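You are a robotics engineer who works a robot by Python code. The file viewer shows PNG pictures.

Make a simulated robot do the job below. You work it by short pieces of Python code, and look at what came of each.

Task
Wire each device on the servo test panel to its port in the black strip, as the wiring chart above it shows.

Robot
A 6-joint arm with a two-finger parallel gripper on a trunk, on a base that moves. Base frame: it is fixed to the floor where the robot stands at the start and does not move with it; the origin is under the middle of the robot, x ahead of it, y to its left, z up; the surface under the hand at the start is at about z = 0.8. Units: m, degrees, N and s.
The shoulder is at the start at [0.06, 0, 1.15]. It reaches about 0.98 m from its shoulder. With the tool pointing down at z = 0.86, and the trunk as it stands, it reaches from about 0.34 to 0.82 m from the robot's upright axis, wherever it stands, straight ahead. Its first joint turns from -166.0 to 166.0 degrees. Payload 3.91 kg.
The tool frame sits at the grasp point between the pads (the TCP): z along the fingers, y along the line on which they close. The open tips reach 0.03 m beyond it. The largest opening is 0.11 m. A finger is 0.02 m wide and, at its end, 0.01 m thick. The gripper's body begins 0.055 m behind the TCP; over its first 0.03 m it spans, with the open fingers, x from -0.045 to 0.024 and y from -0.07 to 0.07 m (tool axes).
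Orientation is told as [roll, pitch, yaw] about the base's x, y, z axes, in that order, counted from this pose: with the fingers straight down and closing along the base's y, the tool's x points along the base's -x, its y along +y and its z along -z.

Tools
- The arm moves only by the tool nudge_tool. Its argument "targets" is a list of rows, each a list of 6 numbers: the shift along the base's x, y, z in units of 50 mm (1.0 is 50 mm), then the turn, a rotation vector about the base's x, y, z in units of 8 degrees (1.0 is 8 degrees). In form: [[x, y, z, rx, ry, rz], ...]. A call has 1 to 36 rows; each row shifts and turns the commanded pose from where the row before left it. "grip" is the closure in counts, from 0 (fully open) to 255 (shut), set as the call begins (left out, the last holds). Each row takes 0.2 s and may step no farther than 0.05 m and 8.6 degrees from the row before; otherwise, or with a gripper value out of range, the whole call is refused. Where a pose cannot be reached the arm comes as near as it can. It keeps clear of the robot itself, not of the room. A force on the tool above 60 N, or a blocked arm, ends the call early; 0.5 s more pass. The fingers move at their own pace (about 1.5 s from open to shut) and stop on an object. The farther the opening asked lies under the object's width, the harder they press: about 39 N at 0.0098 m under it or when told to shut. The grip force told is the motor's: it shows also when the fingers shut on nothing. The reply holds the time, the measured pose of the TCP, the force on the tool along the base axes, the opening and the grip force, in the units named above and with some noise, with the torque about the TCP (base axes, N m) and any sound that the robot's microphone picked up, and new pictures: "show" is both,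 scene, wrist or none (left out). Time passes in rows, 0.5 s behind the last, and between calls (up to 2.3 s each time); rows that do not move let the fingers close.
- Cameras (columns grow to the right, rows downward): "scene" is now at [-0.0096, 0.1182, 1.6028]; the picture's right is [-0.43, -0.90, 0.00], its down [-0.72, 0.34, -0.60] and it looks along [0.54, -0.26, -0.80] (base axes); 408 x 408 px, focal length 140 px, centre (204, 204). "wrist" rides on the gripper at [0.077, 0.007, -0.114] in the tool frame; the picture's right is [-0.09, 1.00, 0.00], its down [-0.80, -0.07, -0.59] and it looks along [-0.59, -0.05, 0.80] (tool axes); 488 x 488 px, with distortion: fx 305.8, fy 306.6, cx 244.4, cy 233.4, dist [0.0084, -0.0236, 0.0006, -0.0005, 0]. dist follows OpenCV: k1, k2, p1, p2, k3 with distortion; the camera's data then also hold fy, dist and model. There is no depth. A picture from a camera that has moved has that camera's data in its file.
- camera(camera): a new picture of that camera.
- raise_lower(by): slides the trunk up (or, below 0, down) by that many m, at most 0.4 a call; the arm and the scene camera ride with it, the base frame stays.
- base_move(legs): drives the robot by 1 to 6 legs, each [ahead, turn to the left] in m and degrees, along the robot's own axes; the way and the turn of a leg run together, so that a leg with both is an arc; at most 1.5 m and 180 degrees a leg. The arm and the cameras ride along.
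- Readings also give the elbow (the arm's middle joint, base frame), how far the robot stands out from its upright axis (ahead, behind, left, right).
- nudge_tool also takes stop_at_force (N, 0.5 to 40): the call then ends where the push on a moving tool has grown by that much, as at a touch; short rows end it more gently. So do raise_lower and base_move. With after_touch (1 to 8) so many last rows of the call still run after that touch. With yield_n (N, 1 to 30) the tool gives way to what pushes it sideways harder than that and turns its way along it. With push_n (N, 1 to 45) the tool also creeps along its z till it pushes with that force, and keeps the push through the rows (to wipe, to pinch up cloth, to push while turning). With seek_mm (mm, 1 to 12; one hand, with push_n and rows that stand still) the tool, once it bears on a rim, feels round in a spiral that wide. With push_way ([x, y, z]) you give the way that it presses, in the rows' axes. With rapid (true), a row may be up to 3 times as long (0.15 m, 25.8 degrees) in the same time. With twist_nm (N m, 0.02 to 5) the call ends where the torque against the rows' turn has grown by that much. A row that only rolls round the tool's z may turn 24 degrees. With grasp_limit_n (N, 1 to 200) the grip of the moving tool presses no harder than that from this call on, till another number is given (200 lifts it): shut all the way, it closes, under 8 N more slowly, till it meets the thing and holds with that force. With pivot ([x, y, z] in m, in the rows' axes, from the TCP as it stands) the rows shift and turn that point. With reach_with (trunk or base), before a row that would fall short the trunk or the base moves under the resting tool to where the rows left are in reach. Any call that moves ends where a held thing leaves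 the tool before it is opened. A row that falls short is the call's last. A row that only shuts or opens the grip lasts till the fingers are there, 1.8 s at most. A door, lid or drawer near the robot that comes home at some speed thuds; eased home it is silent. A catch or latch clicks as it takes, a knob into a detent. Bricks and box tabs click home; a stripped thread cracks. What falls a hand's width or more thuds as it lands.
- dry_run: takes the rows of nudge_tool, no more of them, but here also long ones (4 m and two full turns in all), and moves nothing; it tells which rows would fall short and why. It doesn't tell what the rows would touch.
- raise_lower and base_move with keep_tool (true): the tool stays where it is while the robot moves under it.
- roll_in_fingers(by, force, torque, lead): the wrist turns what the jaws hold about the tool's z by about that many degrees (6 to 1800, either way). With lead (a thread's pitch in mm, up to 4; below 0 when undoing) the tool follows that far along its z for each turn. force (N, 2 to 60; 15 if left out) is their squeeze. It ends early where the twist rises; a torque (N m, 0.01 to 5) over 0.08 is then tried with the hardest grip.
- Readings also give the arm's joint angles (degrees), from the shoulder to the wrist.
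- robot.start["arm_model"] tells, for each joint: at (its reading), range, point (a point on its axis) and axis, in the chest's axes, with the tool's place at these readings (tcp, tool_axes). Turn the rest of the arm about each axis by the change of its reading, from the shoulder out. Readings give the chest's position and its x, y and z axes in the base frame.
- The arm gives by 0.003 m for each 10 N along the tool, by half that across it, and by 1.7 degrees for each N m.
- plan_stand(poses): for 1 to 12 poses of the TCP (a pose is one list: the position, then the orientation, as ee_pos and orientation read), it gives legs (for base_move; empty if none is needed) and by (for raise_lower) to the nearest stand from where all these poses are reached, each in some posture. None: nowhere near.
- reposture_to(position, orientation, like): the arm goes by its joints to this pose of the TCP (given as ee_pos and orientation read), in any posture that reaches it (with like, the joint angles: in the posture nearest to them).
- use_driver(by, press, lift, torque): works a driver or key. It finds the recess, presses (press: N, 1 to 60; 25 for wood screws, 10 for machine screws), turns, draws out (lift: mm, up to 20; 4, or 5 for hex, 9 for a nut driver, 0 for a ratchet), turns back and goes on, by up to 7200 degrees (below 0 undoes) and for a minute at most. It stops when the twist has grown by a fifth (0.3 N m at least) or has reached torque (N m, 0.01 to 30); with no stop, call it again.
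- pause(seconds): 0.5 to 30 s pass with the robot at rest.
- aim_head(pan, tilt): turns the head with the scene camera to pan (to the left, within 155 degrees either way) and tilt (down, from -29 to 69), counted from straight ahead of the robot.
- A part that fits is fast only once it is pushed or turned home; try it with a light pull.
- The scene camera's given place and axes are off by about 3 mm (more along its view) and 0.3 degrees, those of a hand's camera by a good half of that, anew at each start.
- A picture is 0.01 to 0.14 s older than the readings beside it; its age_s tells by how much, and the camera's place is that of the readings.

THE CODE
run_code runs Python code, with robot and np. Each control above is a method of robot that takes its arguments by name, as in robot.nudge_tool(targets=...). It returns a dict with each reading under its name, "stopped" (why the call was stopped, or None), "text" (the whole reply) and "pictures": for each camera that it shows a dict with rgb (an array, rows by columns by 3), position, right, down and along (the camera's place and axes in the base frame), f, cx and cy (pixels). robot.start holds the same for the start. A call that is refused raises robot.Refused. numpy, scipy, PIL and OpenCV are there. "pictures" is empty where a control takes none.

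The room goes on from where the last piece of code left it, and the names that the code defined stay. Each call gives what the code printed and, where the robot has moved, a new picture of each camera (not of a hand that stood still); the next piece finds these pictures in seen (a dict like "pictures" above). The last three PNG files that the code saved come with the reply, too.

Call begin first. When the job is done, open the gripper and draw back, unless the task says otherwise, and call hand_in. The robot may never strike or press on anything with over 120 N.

Request:
begin()

```text
The code runs in /workdir/runs/start0.
clock: 0.0
ee_pos: [0.4293, 0.0081, 1.2598]
orientation: [0.1, 0.0, 0.0]
contact_force: [-0.4, -0.1, -0.1]
wrist_torque: [0.01, 0.04, -0.03]
opening: 0.11
finger_force: 0.1
joint angles: [-1.1, -4.3, 0.0, 113.7, 0.0, 70.6, 1.1]
elbow: [0.0673, -0.0006, 1.5552]
trunk travel left (down, up): [-0.575, 0.035]
robot x, y, heading: [0.0032, -0.0027, 0.1]
stands out: [0.474, 0.26, 0.263, 0.263]
chest position: [0.0007, 0.0002, 1.1488]
chest axes: [[1.0, 0.0, 0.0], [0.0, 1.0, 0.0], [0.0, 0.0, 1.0]]
head pan, tilt: [-25.5, 53.2]
at 0 s; pictures: scene, wrist
```

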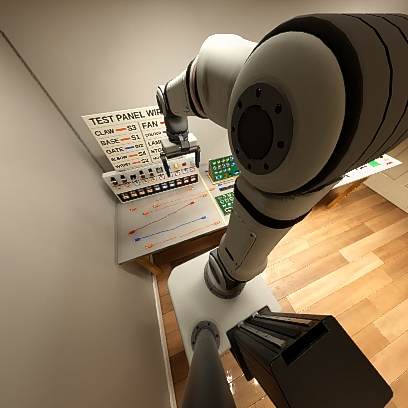

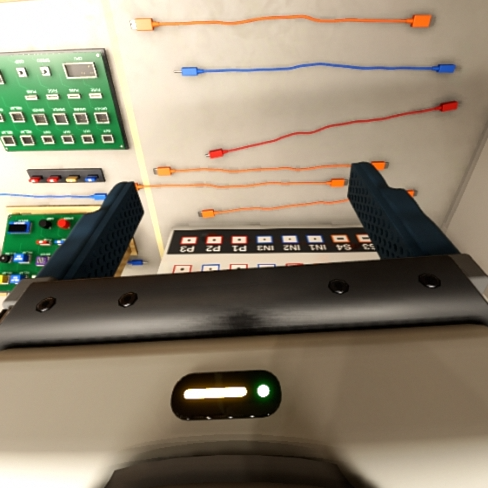

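```python
import cv2, os, json
from PIL import Image
s=robot.start
for k,v in s.items():
    if k!='pictures': print(k, v)
for c,p in s['pictures'].items():
    print(c,{k:v for k,v in p.items() if k!='rgb'})
def up(rgb,name,k=2,box=None):
    a=rgb if box is None else rgb[box[1]:box[3],box[0]:box[2]]
    Image.fromarray(cv2.resize(a,None,fx=k,fy=k,interpolation=cv2.INTER_CUBIC)).save(name)
up(s['pictures']['scene']['rgb'],'a.png',6,(70,90,250,280))
up(s['pictures']['wrist']['rgb'][::-1,::-1].copy(),'b.png',2)
```

```text
stopped None
text clock: 0.0
ee_pos: [0.4293, 0.0081, 1.2598]
orientation: [0.1, 0.0, 0.0]
contact_force: [-0.4, -0.1, -0.1]
wrist_torque: [0.01, 0.04, -0.03]
opening: 0.11
finger_force: 0.1
joint angles: [-1.1, -4.3, 0.0, 113.7, 0.0, 70.6, 1.1]
elbow: [0.0673, -0.0006, 1.5552]
trunk travel left (down, up): [-0.575, 0.035]
robot x, y, heading: [0.0032, -0.0027, 0.1]
stands out: [0.474, 0.26, 0.263, 0.263]
chest position: [0.0007, 0.0002, 1.1488]
chest axes: [[1.0, 0.0, 0.0], [0.0, 1.0, 0.0], [0.0, 0.0, 1.0]]
head pan, tilt: [-25.5, 53.2]
clock 0.0
ee_pos [0.4293, 0.0081, 1.2598]
orientation [0.1, 0.0, 0.0]
contact_force [-0.4, -0.1, -0.1]
wrist_torque [0.01, 0.04, -0.03]
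opening 0.11
finger_force 0.1
joint angles [-1.1, -4.3, 0.0, 113.7, 0.0, 70.6, 1.1]
elbow [0.0673, -0.0006, 1.5552]
trunk travel left (down, up) [-0.575, 0.035]
robot x, y, heading [0.0032, -0.0027, 0.1]
stands out [0.474, 0.26, 0.263, 0.263]
chest position [0.0007, 0.0002, 1.1488]
chest axes [[1.0, 0.0, 0.0], [0.0, 1.0, 0.0], [0.0, 0.0, 1.0]]
head pan, tilt [-25.5, 53.2]
arm_model {'at': [-1.06, -4.27, 0.0, 113.71, -0.01, 70.56, 1.07], 'range': [[-164.0, 164.0], [-84.0, 118.0], [0.0, 0.0], [2.0, 147.0], [-164.0, 164.0], [-115.0, 115.0], [-172.0, 172.0]], 'point': [[0.06, 0.0, -0.1598], [0.0599, 0.0, 0.0002], [0.051, -0.0002, 0.1198], [0.0678, 0.0001, 0.4019], [0.192, 0.0024, 0.3981], [0.4292, 0.0068, 0.3144], [0.4292, 0.0068, 0.2444]], 'axis': [[0.0, 0.0, -1.0], [-0.0185, 0.9998, 0.0], [0.0, 0.0, 0.0], [-0.0185, 0.9998, 0.0], [0.9428, 0.0175, -0.3328], [-0.0185, 0.9998, -0.0001], [0.0001, -0.0001, -1.0]], 'slides': [False, False, False, False, False, False, False], 'tcp': [0.4293, 0.0068, 0.1094], 'tool_axes': [[-1.0, 0.0001, -0.0001], [0.0001, 1.0, -0.0001], [0.0001, -0.0001, -1.0]]}
scene {'position': array([-0.0096,  0.1182,  1.6028]), 'right': array([-0.4301, -0.9028,  0.    ]), 'down': array([-0.723 ,  0.3444, -0.5989]), 'along': array([ 0.5407, -0.2576, -0.8008]), 'f': 140.3, 'cx': 204.0, 'cy': 204.0, 'age_s': 0.08}
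wrist {'position': array([0.3531, 0.0153, 1.3736]), 'right': array([ 0.0886,  0.9961, -0.0014]), 'down': array([ 0.8021, -0.0705,  0.5931]), 'along': array([ 0.5906, -0.0537, -0.8052]), 'f': 305.8, 'cx': 244.4, 'cy': 233.4, 'fy': 306.6, 'dist': array([ 0.0084, -0.0236,  0.0006, -0.0005,  0.    ]), 'model': 'radial', 'age_s': 0.092}
at 0 s; pictures: a.png, b.png
```

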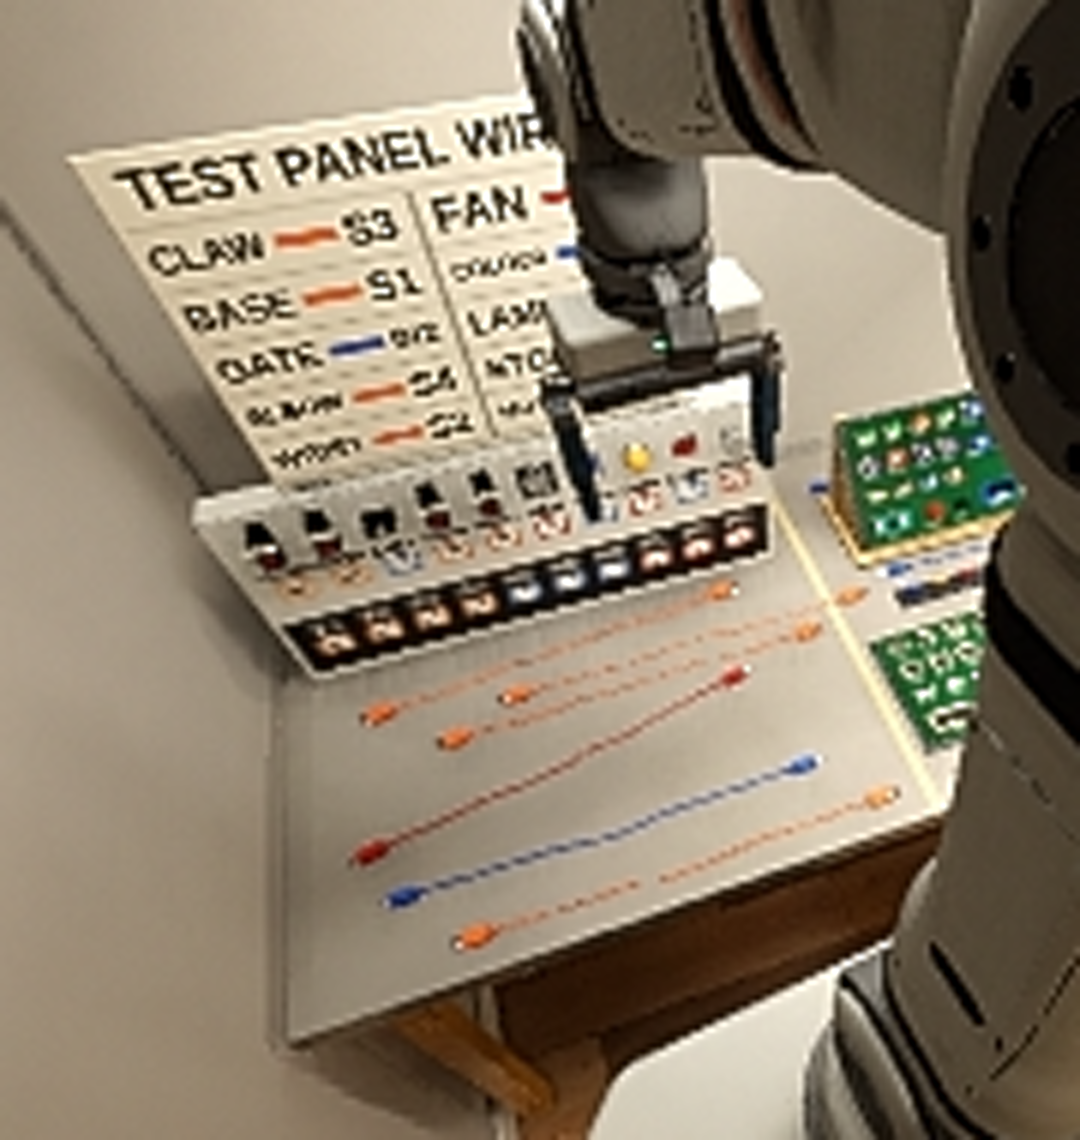

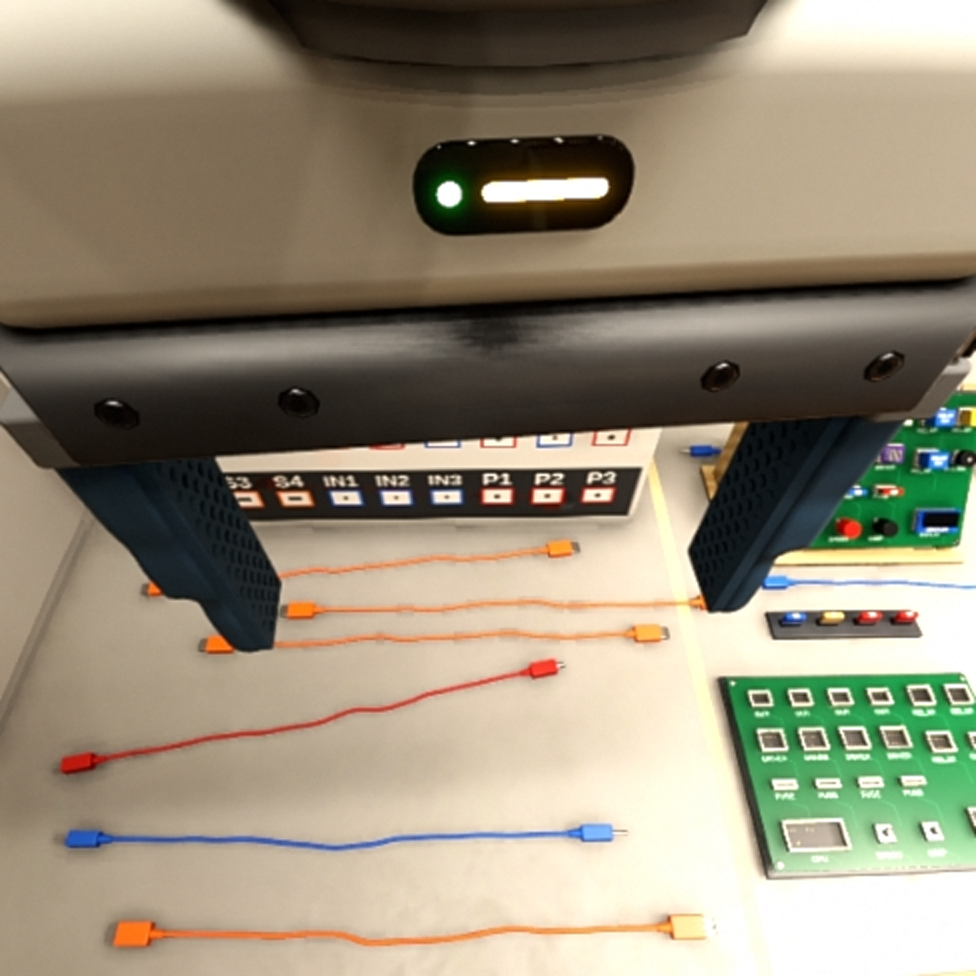

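```python
from scipy.spatial.transform import Rotation as Rot
R0=np.diag([-1.,1,-1])
def o2R(o): return Rot.from_euler('xyz',o,degrees=True).as_matrix()@R0
def R2o(R): return Rot.from_matrix(R@R0.T).as_euler('xyz',degrees=True)
last=robot.start
def upd(r):
    global last
    if 'ee_pos' in r: last=r
    return r
def pose(): return np.array(last['ee_pos']),o2R(last['orientation'])
def brief(r=None):
    r=r or last
    print('t',r['clock'],'pos',r['ee_pos'],'o',r['orientation'],'F',r['contact_force'],'T',r['wrist_torque'],'op',r['opening'],'ff',r['finger_force'],'q',r['joint angles'],'stop',r['stopped'], [l for l in r['text'].split('\n') if 'sound' in l or 'heard' in l])
def rows_to(p0,Ra,p,R,step=0.04,astep=7.,nmin=1):
    d=np.array(p)-p0; rv=Rot.from_matrix(R@Ra.T).as_rotvec(degrees=True)
    n=int(max(nmin,np.ceil(np.linalg.norm(d)/step),np.ceil(np.linalg.norm(rv)/astep)))
    return [list(d/n/0.05)+list(rv/n/8)]*n
def goto(p=None,o=None,R=None,step=0.04,astep=7.,quiet=False,**kw):
    p0,Ra=pose()
    if p is None: p=p0
    if R is None: R=Ra if o is None else o2R(o)
    rows=rows_to(p0,Ra,p,R,step,astep)
    while rows:
        r=upd(robot.nudge_tool(targets=[[float(x) for x in w] for w in rows[:36]],**kw)); rows=rows[36:]
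        if r['stopped']: break
    if not quiet: brief(r)
    return r
def cam(c='wrist'):
    r=robot.camera(camera=c); upd(r); return r['pictures'][c]
def Kd(p):
    K=np.array([[p['f'],0,p['cx']],[0,p.get('fy',p['f']),p['cy']],[0,0,1.]]); return K,np.array(p.get('dist',np.zeros(5)),float)
def Rc(p):
    M=np.array([p['right'],p['down'],p['along']]).T
    U,_,Vt=np.linalg.svd(M); return U@Vt
def ray(p,uv):
    K,d=Kd(p); x=cv2.undistortPoints(np.array([[uv]],float),K,d)[0,0]
    v=Rc(p)@np.array([x[0],x[1],1]); return np.array(p['position']),v/np.linalg.norm(v)
def proj(p,X):
    K,d=Kd(p); Xc=(np.atleast_2d(X)-p['position'])@Rc(p)
    return cv2.projectPoints(Xc.astype(float),np.zeros(3),np.zeros(3),K,d)[0][:,0].squeeze()
def onz(p,uv,z):
    o,v=ray(p,uv); return o+v*(z-o[2])/v[2]
def tri(obs):
    A=np.zeros((3,3));b=np.zeros(3)
    for p,uv in obs:
        o,v=ray(p,uv); M=np.eye(3)-np.outer(v,v); A+=M;b+=M@o
    X=np.linalg.solve(A,b)
    return X,[np.round(proj(p,X)-uv,1) for p,uv in obs]
def flip(p,name,k=2): up(p['rgb'][::-1,::-1].copy(),name,k)
np.set_printoptions(precision=4,suppress=True,linewidth=160)
P={}
P['start']=robot.start['pictures']['wrist']
print(robot.dry_run(targets=[[2,0,-1,0,-55/8,0]])['text'])
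r=goto([0.53,0.06,1.21],[0,-55,0])
P['c1']=cam(); flip(P['c1'],'a.png')
```

```text
every row is in reach
t 2.4 pos [0.5204, 0.0507, 1.2136] o [-0.2, -49.3, -0.1] F [-0.2, 0.1, -0.7] T [-0.02, -0.01, -0.01] op 0.11 ff 0.1 q [-9.7, -5.6, 0.0, 134.8, -75.1, 7.8, 81.3] stop None []
at 2 s; pictures: scene, wrist, a.png
```

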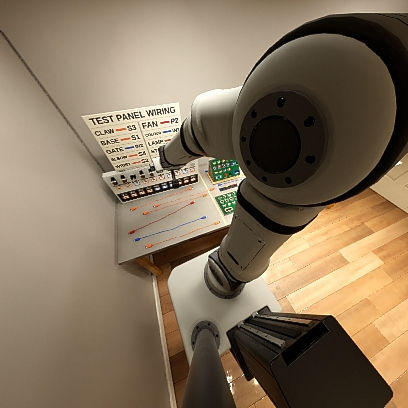

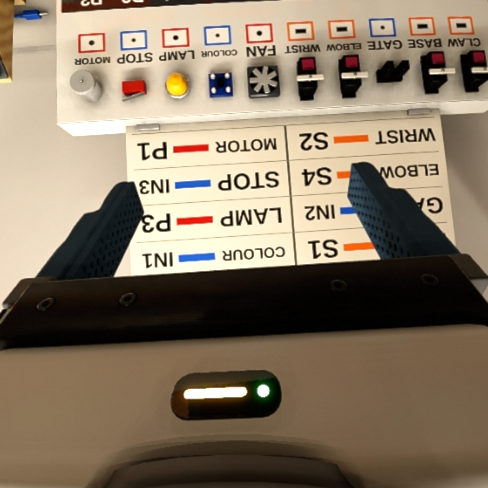

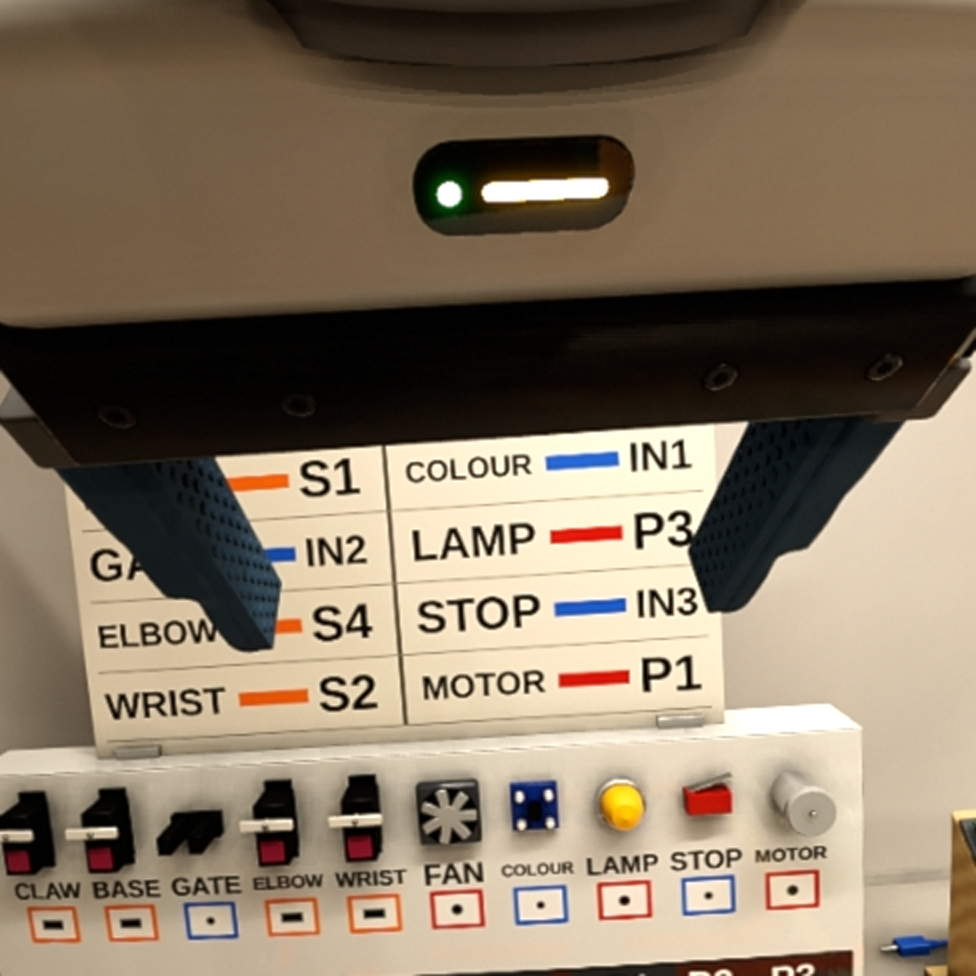

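```python
brief(upd(robot.pause(seconds=0.5)))
up(seen['scene']['rgb'],'a.png',6,(70,90,250,280))
r=goto([0.45,-0.05,1.26],[0,-10,0])
r=goto([0.45,-0.30,1.26],[0,-10,0])
P['c2']=cam(); flip(P['c2'],'b.png')
r=goto([0.40,-0.55,1.26],[0,-10,-15])
P['c3']=cam(); flip(P['c3'],'c.png')
```

```text
t 2.9 pos [0.5205, 0.0505, 1.2139] o [-0.2, -49.3, -0.1] F [0.3, -0.5, 0.0] T [0.03, -0.01, 0.04] op 0.11 ff 0.1 q [-9.7, -5.7, 0.0, 134.7, -75.0, 7.8, 81.2] stop None []
t 3.4 pos [0.5181, 0.0477, 1.2154] o [-0.3, -48.3, 0.0] F [0.6, -0.1, 0.8] T [0.03, 0.02, 0.03] op 0.11 ff 0.0 q [-9.1, -6.1, 0.0, 134.4, -61.0, 8.0, 66.8] stop None []
t 5.9 pos [0.4479, -0.2947, 1.2592] o [0.3, -9.7, 0.0] F [0.5, 0.0, 0.4] T [-0.05, -0.01, 0.02] op 0.11 ff 0.0 q [40.0, 8.6, 0.0, 99.4, 7.1, 64.8, -42.6] stop None []
t 7.7 pos [0.4002, -0.5563, 1.2627] o [0.2, -10.1, -14.9] F [0.1, 0.1, 0.1] T [-0.01, 0.01, 0.01] op 0.11 ff 0.0 q [60.8, 33.9, 0.0, 61.4, 7.6, 77.9, -47.1] stop None []
at 8 s; pictures: scene, wrist, a.png, b.png, c.png
```

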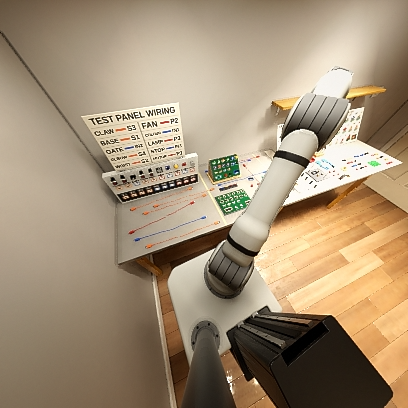

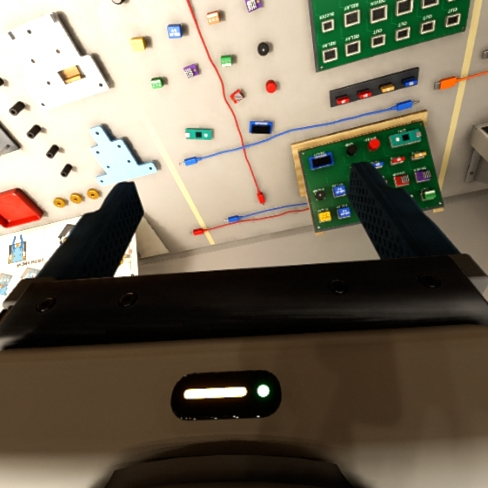

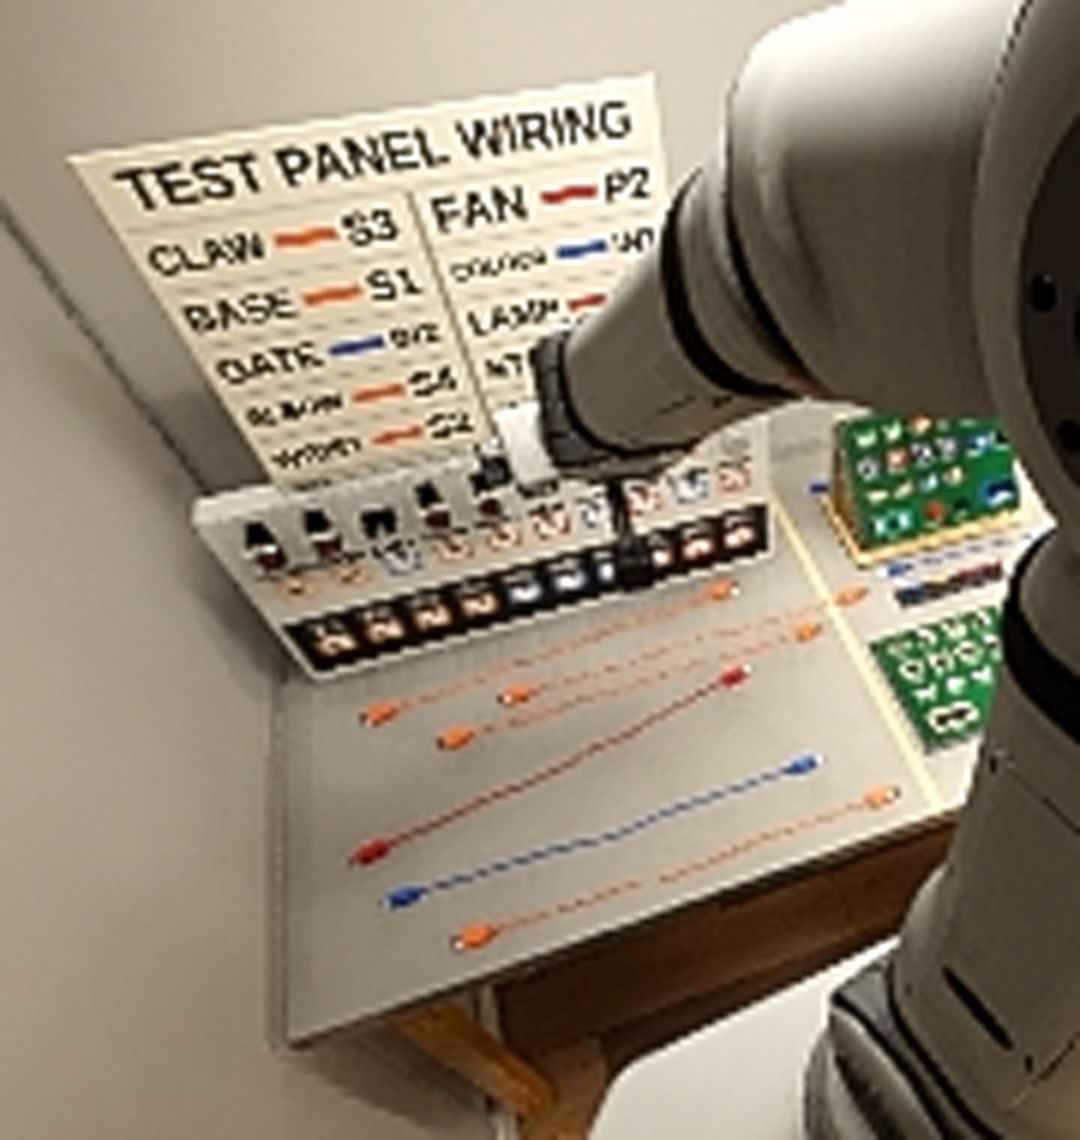

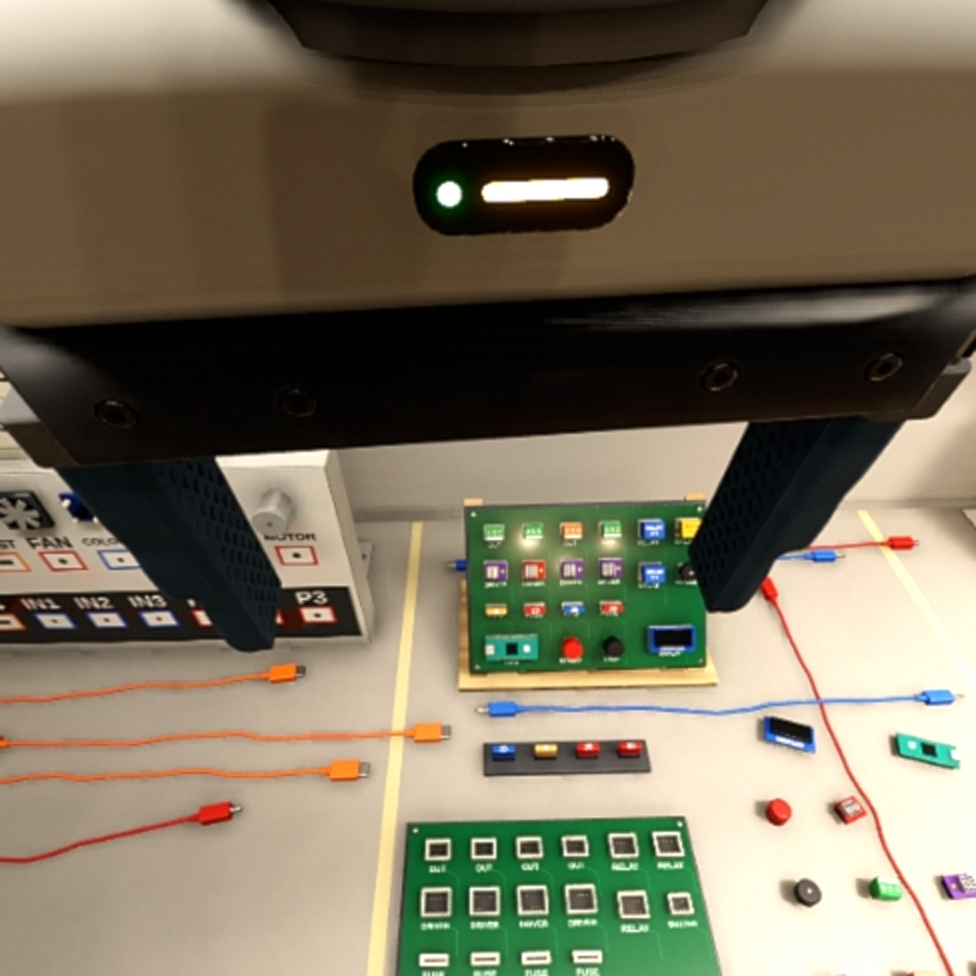

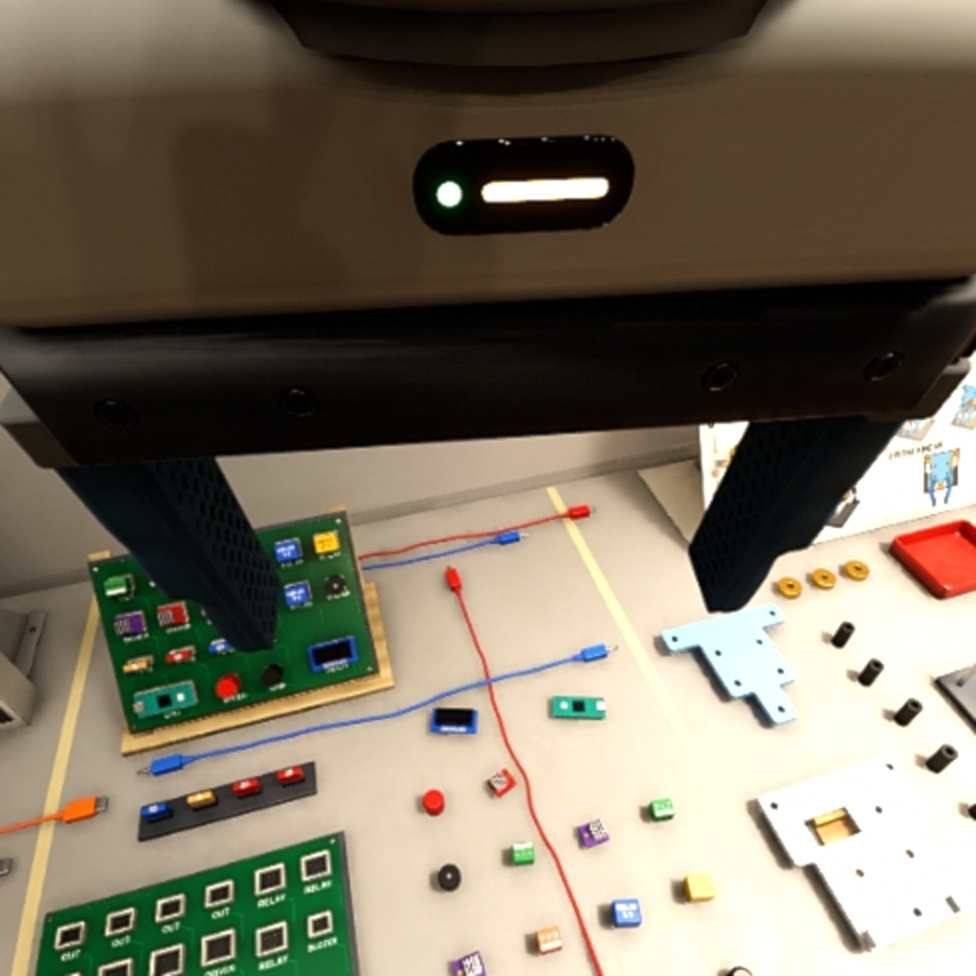

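```python
import time
r=goto([0.40,-0.55,1.26],[0,12,0]); print(r['text'])
P['c4']=cam(); flip(P['c4'],'a.png')
r=goto([0.55,0.0,1.15],[0,-10,0])
r=goto([0.58,0.0,1.08],[0,-25,0])
P['p1']=cam(); flip(P['p1'],'b.png')
r=goto([0.58,0.2,1.08],[0,-25,0])
P['p2']=cam(); flip(P['p2'],'c.png')
```

```text
t 9.0 pos [0.4025, -0.5466, 1.2588] o [-0.3, 11.9, -0.1] F [0.0, 1.2, -0.7] T [-0.02, 0.03, 0.02] op 0.11 ff 0.0 q [54.9, 42.6, 0.0, 47.1, -10.1, 97.0, -55.5] stop None []
clock: 9.0
ee_pos: [0.4025, -0.5466, 1.2588]
orientation: [-0.3, 11.9, -0.1]
contact_force: [0.0, 1.2, -0.7]
wrist_torque: [-0.02, 0.03, 0.02]
opening: 0.11
finger_force: 0.0
joint angles: [54.9, 42.6, 0.0, 47.1, -10.1, 97.0, -55.5]
elbow: [0.2316, -0.2428, 1.42]
joints allow a turn about the tool's z of: [220.0, -110.0]
trunk travel left (down, up): [-0.575, 0.035]
robot x, y, heading: [0.0032, -0.0027, 0.1]
stands out: [0.505, 0.26, 0.263, 0.618]
chest position: [0.0006, 0.0003, 1.1488]
chest axes: [[1.0, 0.0, 0.0], [0.0, 1.0, -0.0001], [0.0, 0.0001, 1.0]]
head pan, tilt: [-25.5, 53.2]
t 12.4 pos [0.5499, -0.0032, 1.1472] o [-0.1, -9.7, 0.0] F [0.4, -0.5, -0.1] T [-0.01, 0.01, 0.0] op 0.11 ff 0.0 q [0.3, 13.6, 0.0, 111.3, -0.1, 45.6, -0.2] stop None []
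t 13.5 pos [0.5787, 0.0002, 1.0833] o [0.1, -25.5, -0.2] F [0.2, -0.4, 0.1] T [0.02, -0.01, 0.01] op 0.11 ff 0.1 q [-0.1, 17.8, 0.0, 120.5, 0.4, 16.3, 0.0] stop None []
t 14.9 pos [0.5789, 0.1992, 1.0795] o [0.0, -24.7, 0.2] F [-0.6, -0.6, -0.4] T [0.0, -0.02, -0.04] op 0.11 ff 0.1 q [-24.8, 23.1, 0.0, 112.6, -25.9, 23.8, 46.6] stop None []
at 15 s; pictures: scene, wrist, a.png, b.png, c.png
```

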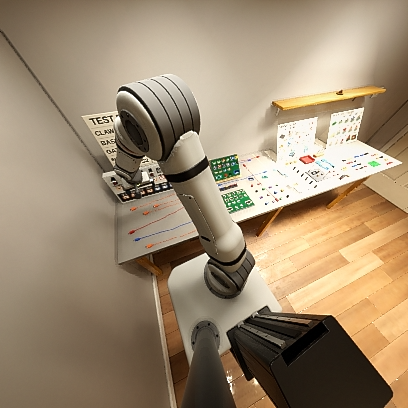

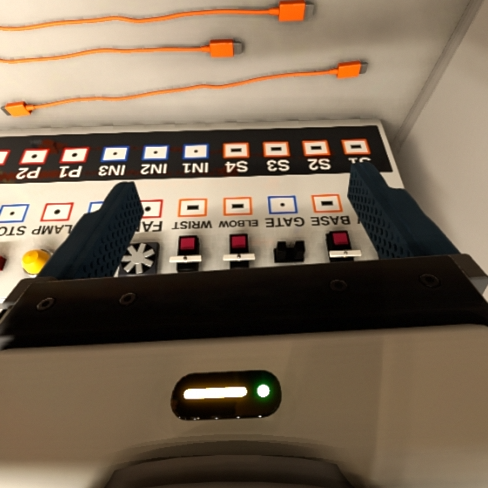

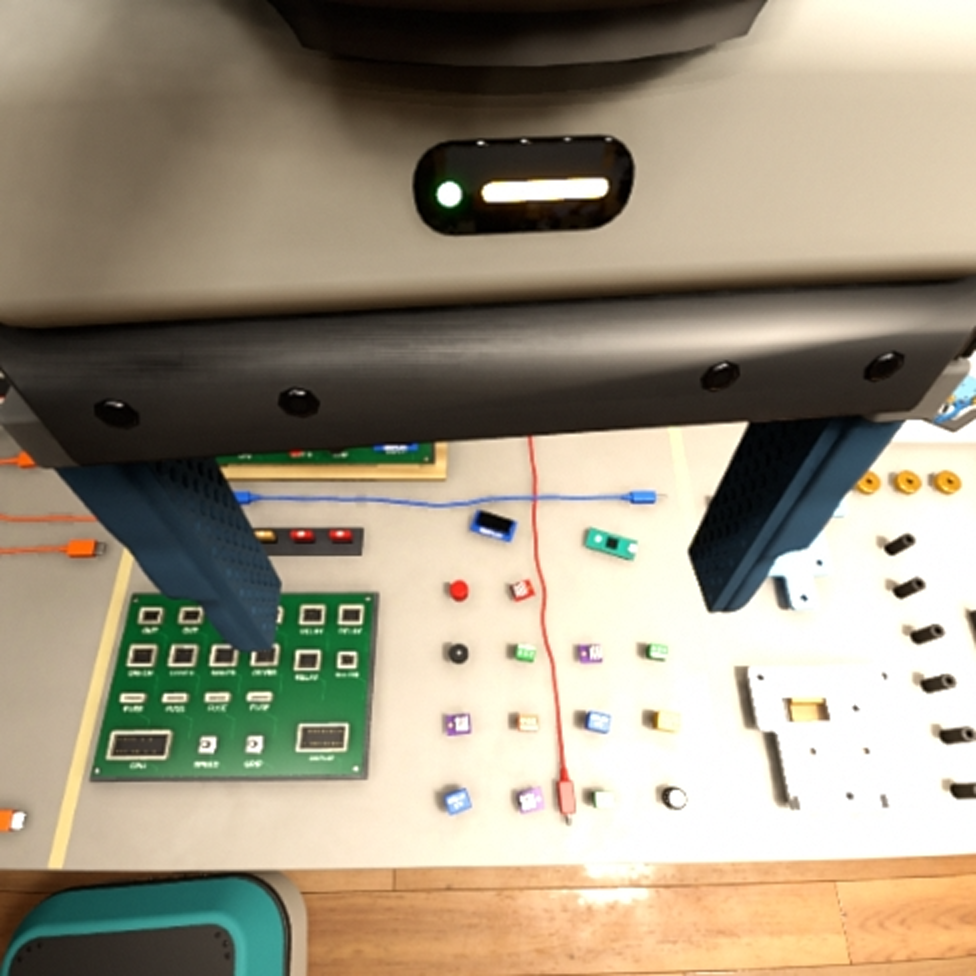

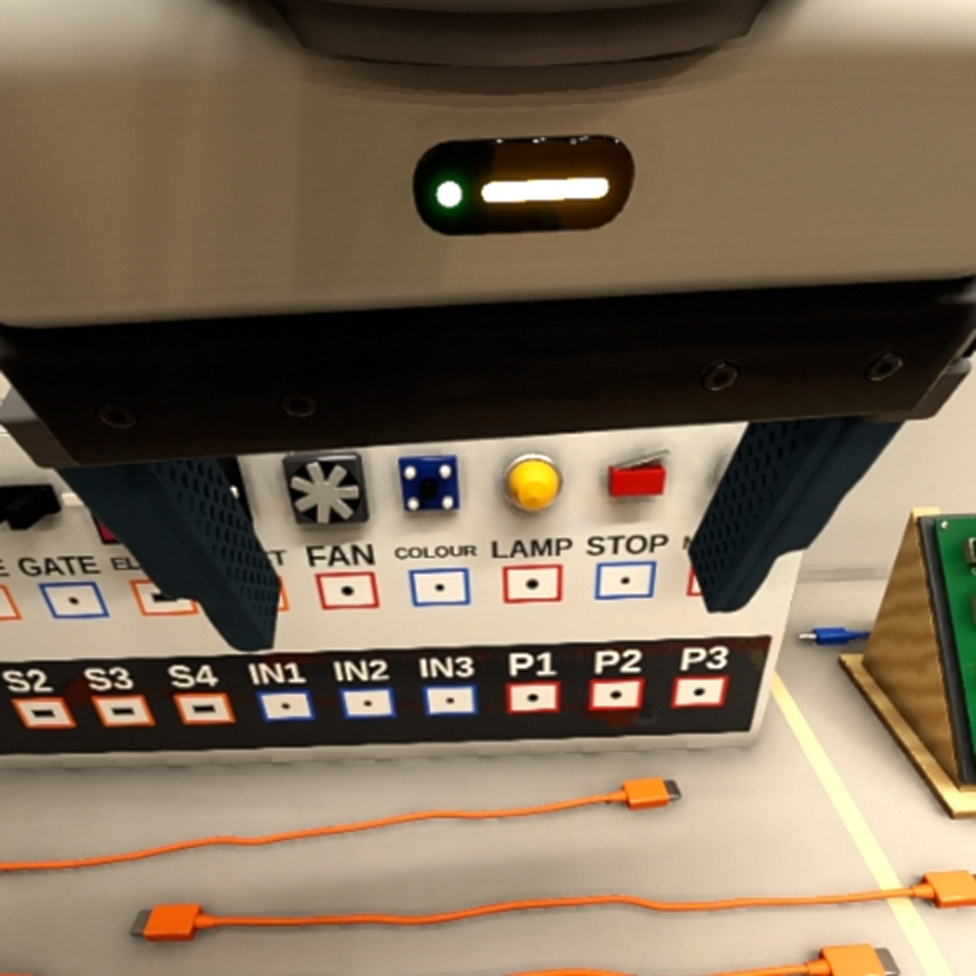

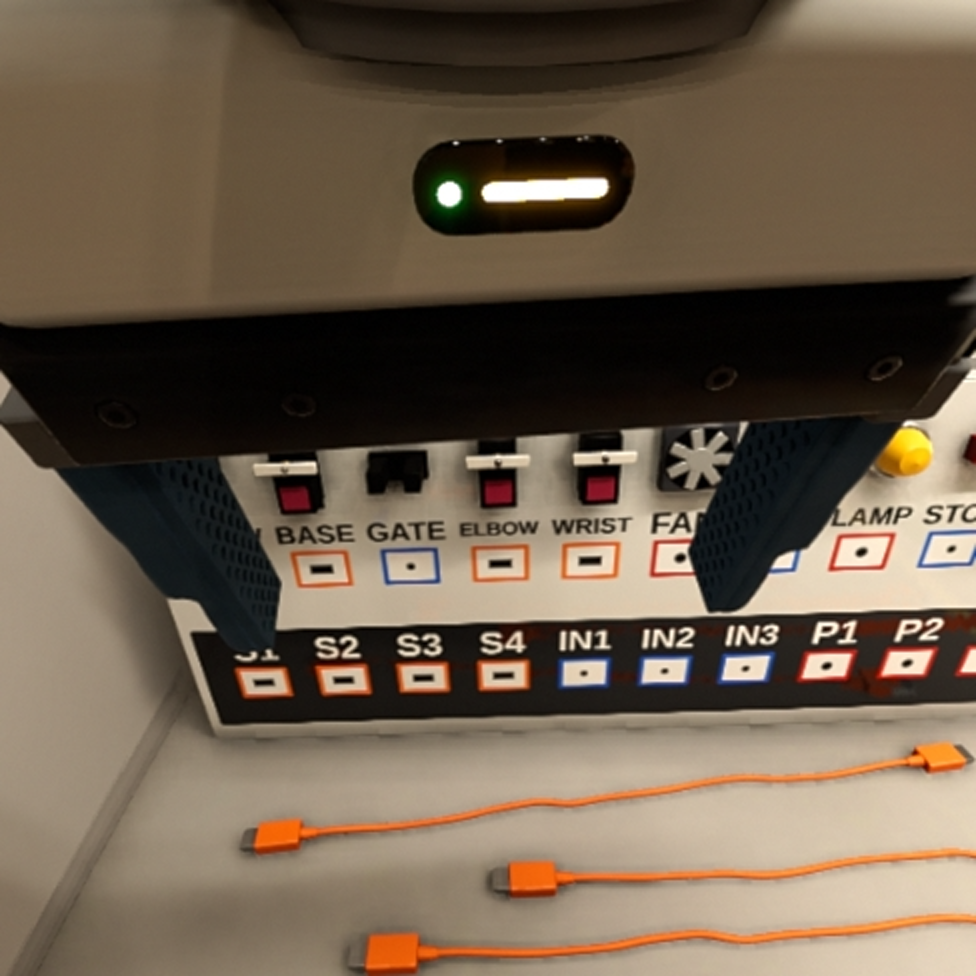

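```python
def F2(u,v,k=2): return np.array([487-((u+.5)/k-.5),487-((v+.5)/k-.5)])
def darkc(p,uv,rx=7,ry=4):
    g=p['rgb'].astype(float).mean(2)
    uv=np.array(uv,float)
    for it in range(3):
        u,v=np.round(uv).astype(int)
        w=g[v-ry:v+ry+1,u-rx:u+rx+1]
        hi=np.percentile(w,85); lo=w.min()
        m=np.clip((hi-w)/(hi-lo)-0.25,0,1)
        yy,xx=np.mgrid[v-ry:v+ry+1,u-rx:u+rx+1]
        uv=np.array([(m*xx).sum(),(m*yy).sum()])/m.sum()
    return uv
o1={'S2':(44,713),'S3':(123,711),'S4':(205,709),'IN1':(286,706),'IN2':(368,703),'IN3':(450,700),'P1':(533,698),'P2':(616,695),'GATE':(74,601),'FAN':(347,591),'LAMP':(532,584),'STOP':(625,581)}
o2={'S2':(343,680),'S3':(423,678),'S4':(503,675),'IN1':(584,673),'IN2':(664,671),'IN3':(745,668),'P1':(826,666),'P2':(907,663),'GATE':(411,567),'FAN':(680,558),'LAMP':(862,552),'STOP':(951,549)}
for k in o1:
    X,e=tri([(P['p1'],darkc(P['p1'],F2(*o1[k]))),(P['p2'],darkc(P['p2'],F2(*o2[k])))])
    print(k,X,e)
print(tri([(P['p1'],F2(648,793)),(P['p2'],F2(940,757))]))
print(tri([(P['p1'],F2(173,921)),(P['p2'],F2(532,879))]))
print('lamp tip',tri([(P['p1'],F2(536,490)),(P['p2'],F2(912,459))]))
print('wall',onz(P['p2'],F2(30,960),0.8),onz(P['p2'],F2(180,705),0.8))
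print('panel foot',onz(P['p2'],F2(218,735),0.8),onz(P['p1'],F2(752,745),0.8))
```

```text
S2 [0.7744 0.2889 0.8562] [array([ 0.1, -1.1]), array([0., 1.])]
S3 [0.7704 0.2354 0.856 ] [array([ 0.1, -1.1]), array([0., 1.])]
S4 [0.7669 0.1819 0.8556] [array([ 0. , -0.9]), array([0.1, 0.9])]
IN1 [0.7627 0.1283 0.8556] [array([ 0. , -0.9]), array([0.1, 0.9])]
IN2 [0.7587 0.0747 0.8555] [array([-0. , -0.8]), array([0.1, 0.8])]
IN3 [0.7547 0.0211 0.8554] [array([-0.1, -0.8]), array([0.1, 0.7])]
P1 [ 0.7507 -0.0325  0.8554] [array([-0.1, -0.7]), array([0.2, 0.7])]
P2 [ 0.747  -0.0861  0.855 ] [array([-0.1, -0.7]), array([0.2, 0.6])]
GATE [0.7708 0.2354 0.9453] [array([-0. , -0.9]), array([0.1, 0.9])]
FAN [0.7447 0.0715 0.9549] [array([-0. , -0.8]), array([0.1, 0.8])]
LAMP [ 0.7512 -0.0327  0.9446] [array([-0.1, -0.6]), array([0.1, 0.6])]
STOP [ 0.7472 -0.0864  0.9446] [array([-0.1, -0.5]), array([0.1, 0.5])]
(array([ 0.7111, -0.1004,  0.804 ]), [array([-0.1, -0.6]), array([0.2, 0.6])])
(array([0.6596, 0.1779, 0.807 ]), [array([ 0.2, -1.6]), array([0.2, 1.5])])
lamp tip (array([ 0.7365, -0.033 ,  1.012 ]), [array([-0.1, -1.2]), array([0.1, 1.2])])
wall [0.6418 0.4456 0.8   ] [0.8188 0.4272 0.8   ]
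panel foot [0.786  0.3886 0.8   ] [ 0.7431 -0.1843  0.8   ]
at 15 s; pictures: none, as the robot has not moved
```

```python
am=robot.start['arm_model']
JI=[0,1,3,4,5,6]
AT=np.array(am['at']); PT=np.array(am['point']); AX=np.array(am['axis']); RG=np.array(am['range'])
TA=np.array(am['tool_axes']).T
def fk(q,chest=None,head=0.):
    # q 7 values ; returns tcp,R, joint points
    Rm=np.eye(3); t=np.zeros(3); pts=[]
    for j in range(7):
        pts.append(Rm@PT[j]+t)
        if j==2: continue
        Rj=Rot.from_rotvec(AX[j]/np.linalg.norm(AX[j])*np.radians(q[j]-AT[j])).as_matrix()
        t=t+Rm@(PT[j]-Rj@PT[j]); Rm=Rm@Rj
    if chest is None:
        chest=np.array(last['chest position']); C=np.array(last['chest axes']).T
    else: C=Rot.from_euler('z',head,degrees=True).as_matrix()
    return C@(Rm@np.array(am['tcp'])+t)+chest, C@Rm@TA, np.array(pts)@C.T+chest
print(fk(last['joint angles'])[0],last['ee_pos'],R2o(fk(last['joint angles'])[1]),last['orientation'])
from scipy.optimize import least_squares
def ik(p,R,q0=None,chest=None,head=0.):
    q0=np.array(last['joint angles'] if q0 is None else q0,float)
    def f(x):
        q=np.zeros(7); q[JI]=x
        a,B,_=fk(q,chest,head)
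        return np.r_[(a-p)*100,Rot.from_matrix(B@R.T).as_rotvec()*20]
    s=least_squares(f,q0[JI],method='lm')
    q=np.zeros(7); q[JI]=s.x
    return q,np.linalg.norm(s.fun)
def toolR(yaw,tilt): return o2R([0,-tilt,yaw])
for cz in [0.85,0.75,0.65]:
    print('chest z',cz)
    for y in [0.34,0.1,-0.14]:
        for z in [0.855,0.945]:
            R=toolR(-4.3,42); p=np.array([0.753+0.0745*y-0.016,y,z])-R[:,2]*0.025
            q,e=ik(p,R,[0,20,0,90,0,40,0],np.array([0,0,cz]))
            print(y,z,np.round(q),round(e,3))
print('table edge',onz(P['c4'],F2(55,870),0.8),onz(P['c4'],F2(900,857),0.8))
print('back',onz(P['c3'],F2(550,487),0.8),onz(P['c2'],F2(418,522),0.8))
for n,(k,u,v) in dict(redfar=('c3',580,512),bluefar=('c3',510,538),redx_far=('c3',453,579),blue_r=('c3',594,653),blue_l=('c3',167,764),redx_near=('c4',566,797),bluefar_l=('p1',832,636)).items(): print(n,onz(P[k],F2(u,v),0.805))
for u,v in [(133,934),(686,926),(83,838),(597,833),(78,762),(543,667),(218,645),(648,633),(300,610),(561,548)]: print(onz(P['start'],F2(u,v),0.805))
```

```text
[0.5796 0.1998 1.0776] [0.5789, 0.1992, 1.0795] [ -0.089  -24.719    0.1312] [0.0, -24.7, 0.2]
chest z 0.85
0.34 0.855 [-33.  41.   0.  70. -39.  40.  61.] 0.0
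0.34 0.945 [-33.  39.   0.  60. -32.  50.  51.] 0.0
0.1 0.855 [-12.  26.   0.  96. -33.  20.  44.] 0.0
0.1 0.945 [-12.  22.   0.  89. -21.  31.  31.] 0.0
-0.14 0.855 [ 14.  24.   0.  99.  24.  16. -30.] 0.0
-0.14 0.945 [ 14.  20.   0.  91.  14.  28. -20.] 0.0
chest z 0.75
0.34 0.855 [-33.  39.   0.  59. -31.  51.  50.] 0.0
0.34 0.945 [-33.  41.   0.  41. -26.  65.  41.] 0.0
0.1 0.855 [-12.  21.   0.  88. -21.  32.  30.] 0.0
0.1 0.945 [-12.  20.   0.  76. -15.  45.  23.] 0.0
-0.14 0.855 [ 14.  19.   0.  90.  13.  29. -19.] 0.0
-0.14 0.945 [ 14.  18.   0.  79.  10.  42. -14.] 0.0
chest z 0.65
0.34 0.855 [-33.  42.   0.  38. -26.  67.  40.] 0.0
0.34 0.945 [-33.  49.   0.  11. -24.  81.  32.] 1.915
0.1 0.855 [-12.  20.   0.  74. -15.  46.  23.] 0.0
0.1 0.945 [-12.  22.   0.  56. -12.  61.  18.] 0.0
-0.14 0.855 [ 14.  18.   0.  77.   9.  44. -14.] 0.0
-0.14 0.945 [ 14.  20.   0.  60.   8.  59. -11.] 0.0
table edge [ 0.315  -0.1937  0.8   ] [ 0.2633 -0.901   0.8   ]
back [ 0.8764 -0.811   0.8   ] [ 0.9152 -0.2407  0.8   ]
redfar [ 0.8124 -0.8248  0.805 ]
bluefar [ 0.8014 -0.7222  0.805 ]
redx_far [ 0.7634 -0.6349  0.805 ]
blue_r [ 0.6145 -0.7437  0.805 ]
blue_l [ 0.6455 -0.3185  0.805 ]
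redx_near [ 0.3357 -0.6216  0.805 ]
bluefar_l [ 0.8375 -0.2973  0.805 ]
[0.3894 0.2836 0.805 ]
[ 0.3588 -0.1408  0.805 ]
[0.4607 0.3409 0.805 ]
[ 0.4287 -0.0849  0.805 ]
[0.5233 0.3626 0.805 ]
[ 0.5748 -0.061   0.805 ]
[0.6255 0.2565 0.805 ]
[ 0.6007 -0.171   0.805 ]
[0.6571 0.1791 0.805 ]
[ 0.7081 -0.1003  0.805 ]
at 15 s; pictures: none, as the robot has not moved
```

```python
r=goto([0.55,0.1,1.05],[0,-20,0])
r=upd(robot.raise_lower(by=-0.33,keep_tool=True)); brief(); print(last['chest position'])
CAL=[]
def shot(n=1):
    upd(robot.pause(seconds=0.5))
    p=cam(); p['ee']=np.array(last['ee_pos']); p['o']=np.array(last['orientation']); p['q']=np.array(last['joint angles']); return p
r=goto([0.62,0.22,1.0],[0,-42,-4],grip=255); CAL.append(shot()); flip(CAL[-1],'a.png')
r=goto([0.64,0.10,0.92],[0,-42,-4]); CAL.append(shot()); flip(CAL[-1],'b.png')
r=goto([0.62,-0.03,1.0],[0,-42,-4]); CAL.append(shot()); 
r=goto([0.64,-0.10,1.04],[0,-42,30]); CAL.append(shot()); flip(CAL[-1],'c.png')
```

```text
t 16.0 pos [0.5532, 0.1024, 1.0499] o [-0.2, -20.2, -0.2] F [0.8, 0.8, 0.6] T [0.0, 0.04, -0.03] op 0.11 ff 0.1 q [-13.7, 20.8, 0.0, 121.5, -15.0, 18.7, 27.2] stop None []
t 21.3 pos [0.5529, 0.1029, 1.0493] o [-0.3, -20.1, -0.2] F [-0.6, -0.3, -0.3] T [0.01, -0.01, 0.02] op 0.11 ff 0.1 q [-13.6, 3.6, 0.0, 88.6, -5.2, 68.3, 14.9] stop None []
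[0.0003, 0.0004, 0.8208]
t 22.6 pos [0.6194, 0.2226, 0.9995] o [0.4, -41.8, -4.0] F [-0.4, 0.9, -0.2] T [-0.01, -0.02, 0.0] op 0.0141 ff 0.0 q [-28.6, 11.0, 0.0, 93.2, -31.1, 43.1, 49.3] stop None []
t 24.4 pos [0.6405, 0.0974, 0.9213] o [0.1, -42.2, -3.9] F [-0.7, -0.2, 0.9] T [-0.02, 0.02, 0.03] op 0.0002 ff 27.3 q [-13.5, 10.4, 0.0, 106.9, -28.8, 24.5, 39.7] stop None []
t 26.1 pos [0.6195, -0.0341, 0.9992] o [0.1, -42.2, -3.9] F [0.8, 0.3, -0.6] T [0.02, 0.0, 0.0] op 0.0002 ff 27.8 q [3.4, 2.8, 0.0, 103.6, -0.3, 31.4, 0.7] stop None []
t 28.0 pos [0.6395, -0.0993, 1.0405] o [-0.1, -41.9, 30.3] F [-0.7, -0.2, -1.6] T [-0.02, -0.03, -0.01] op 0.0002 ff 27.6 q [20.1, 11.8, 0.0, 85.9, 37.1, 58.5, -63.5] stop None []
at 28 s; pictures: scene, wrist, a.png, b.png, c.png
```

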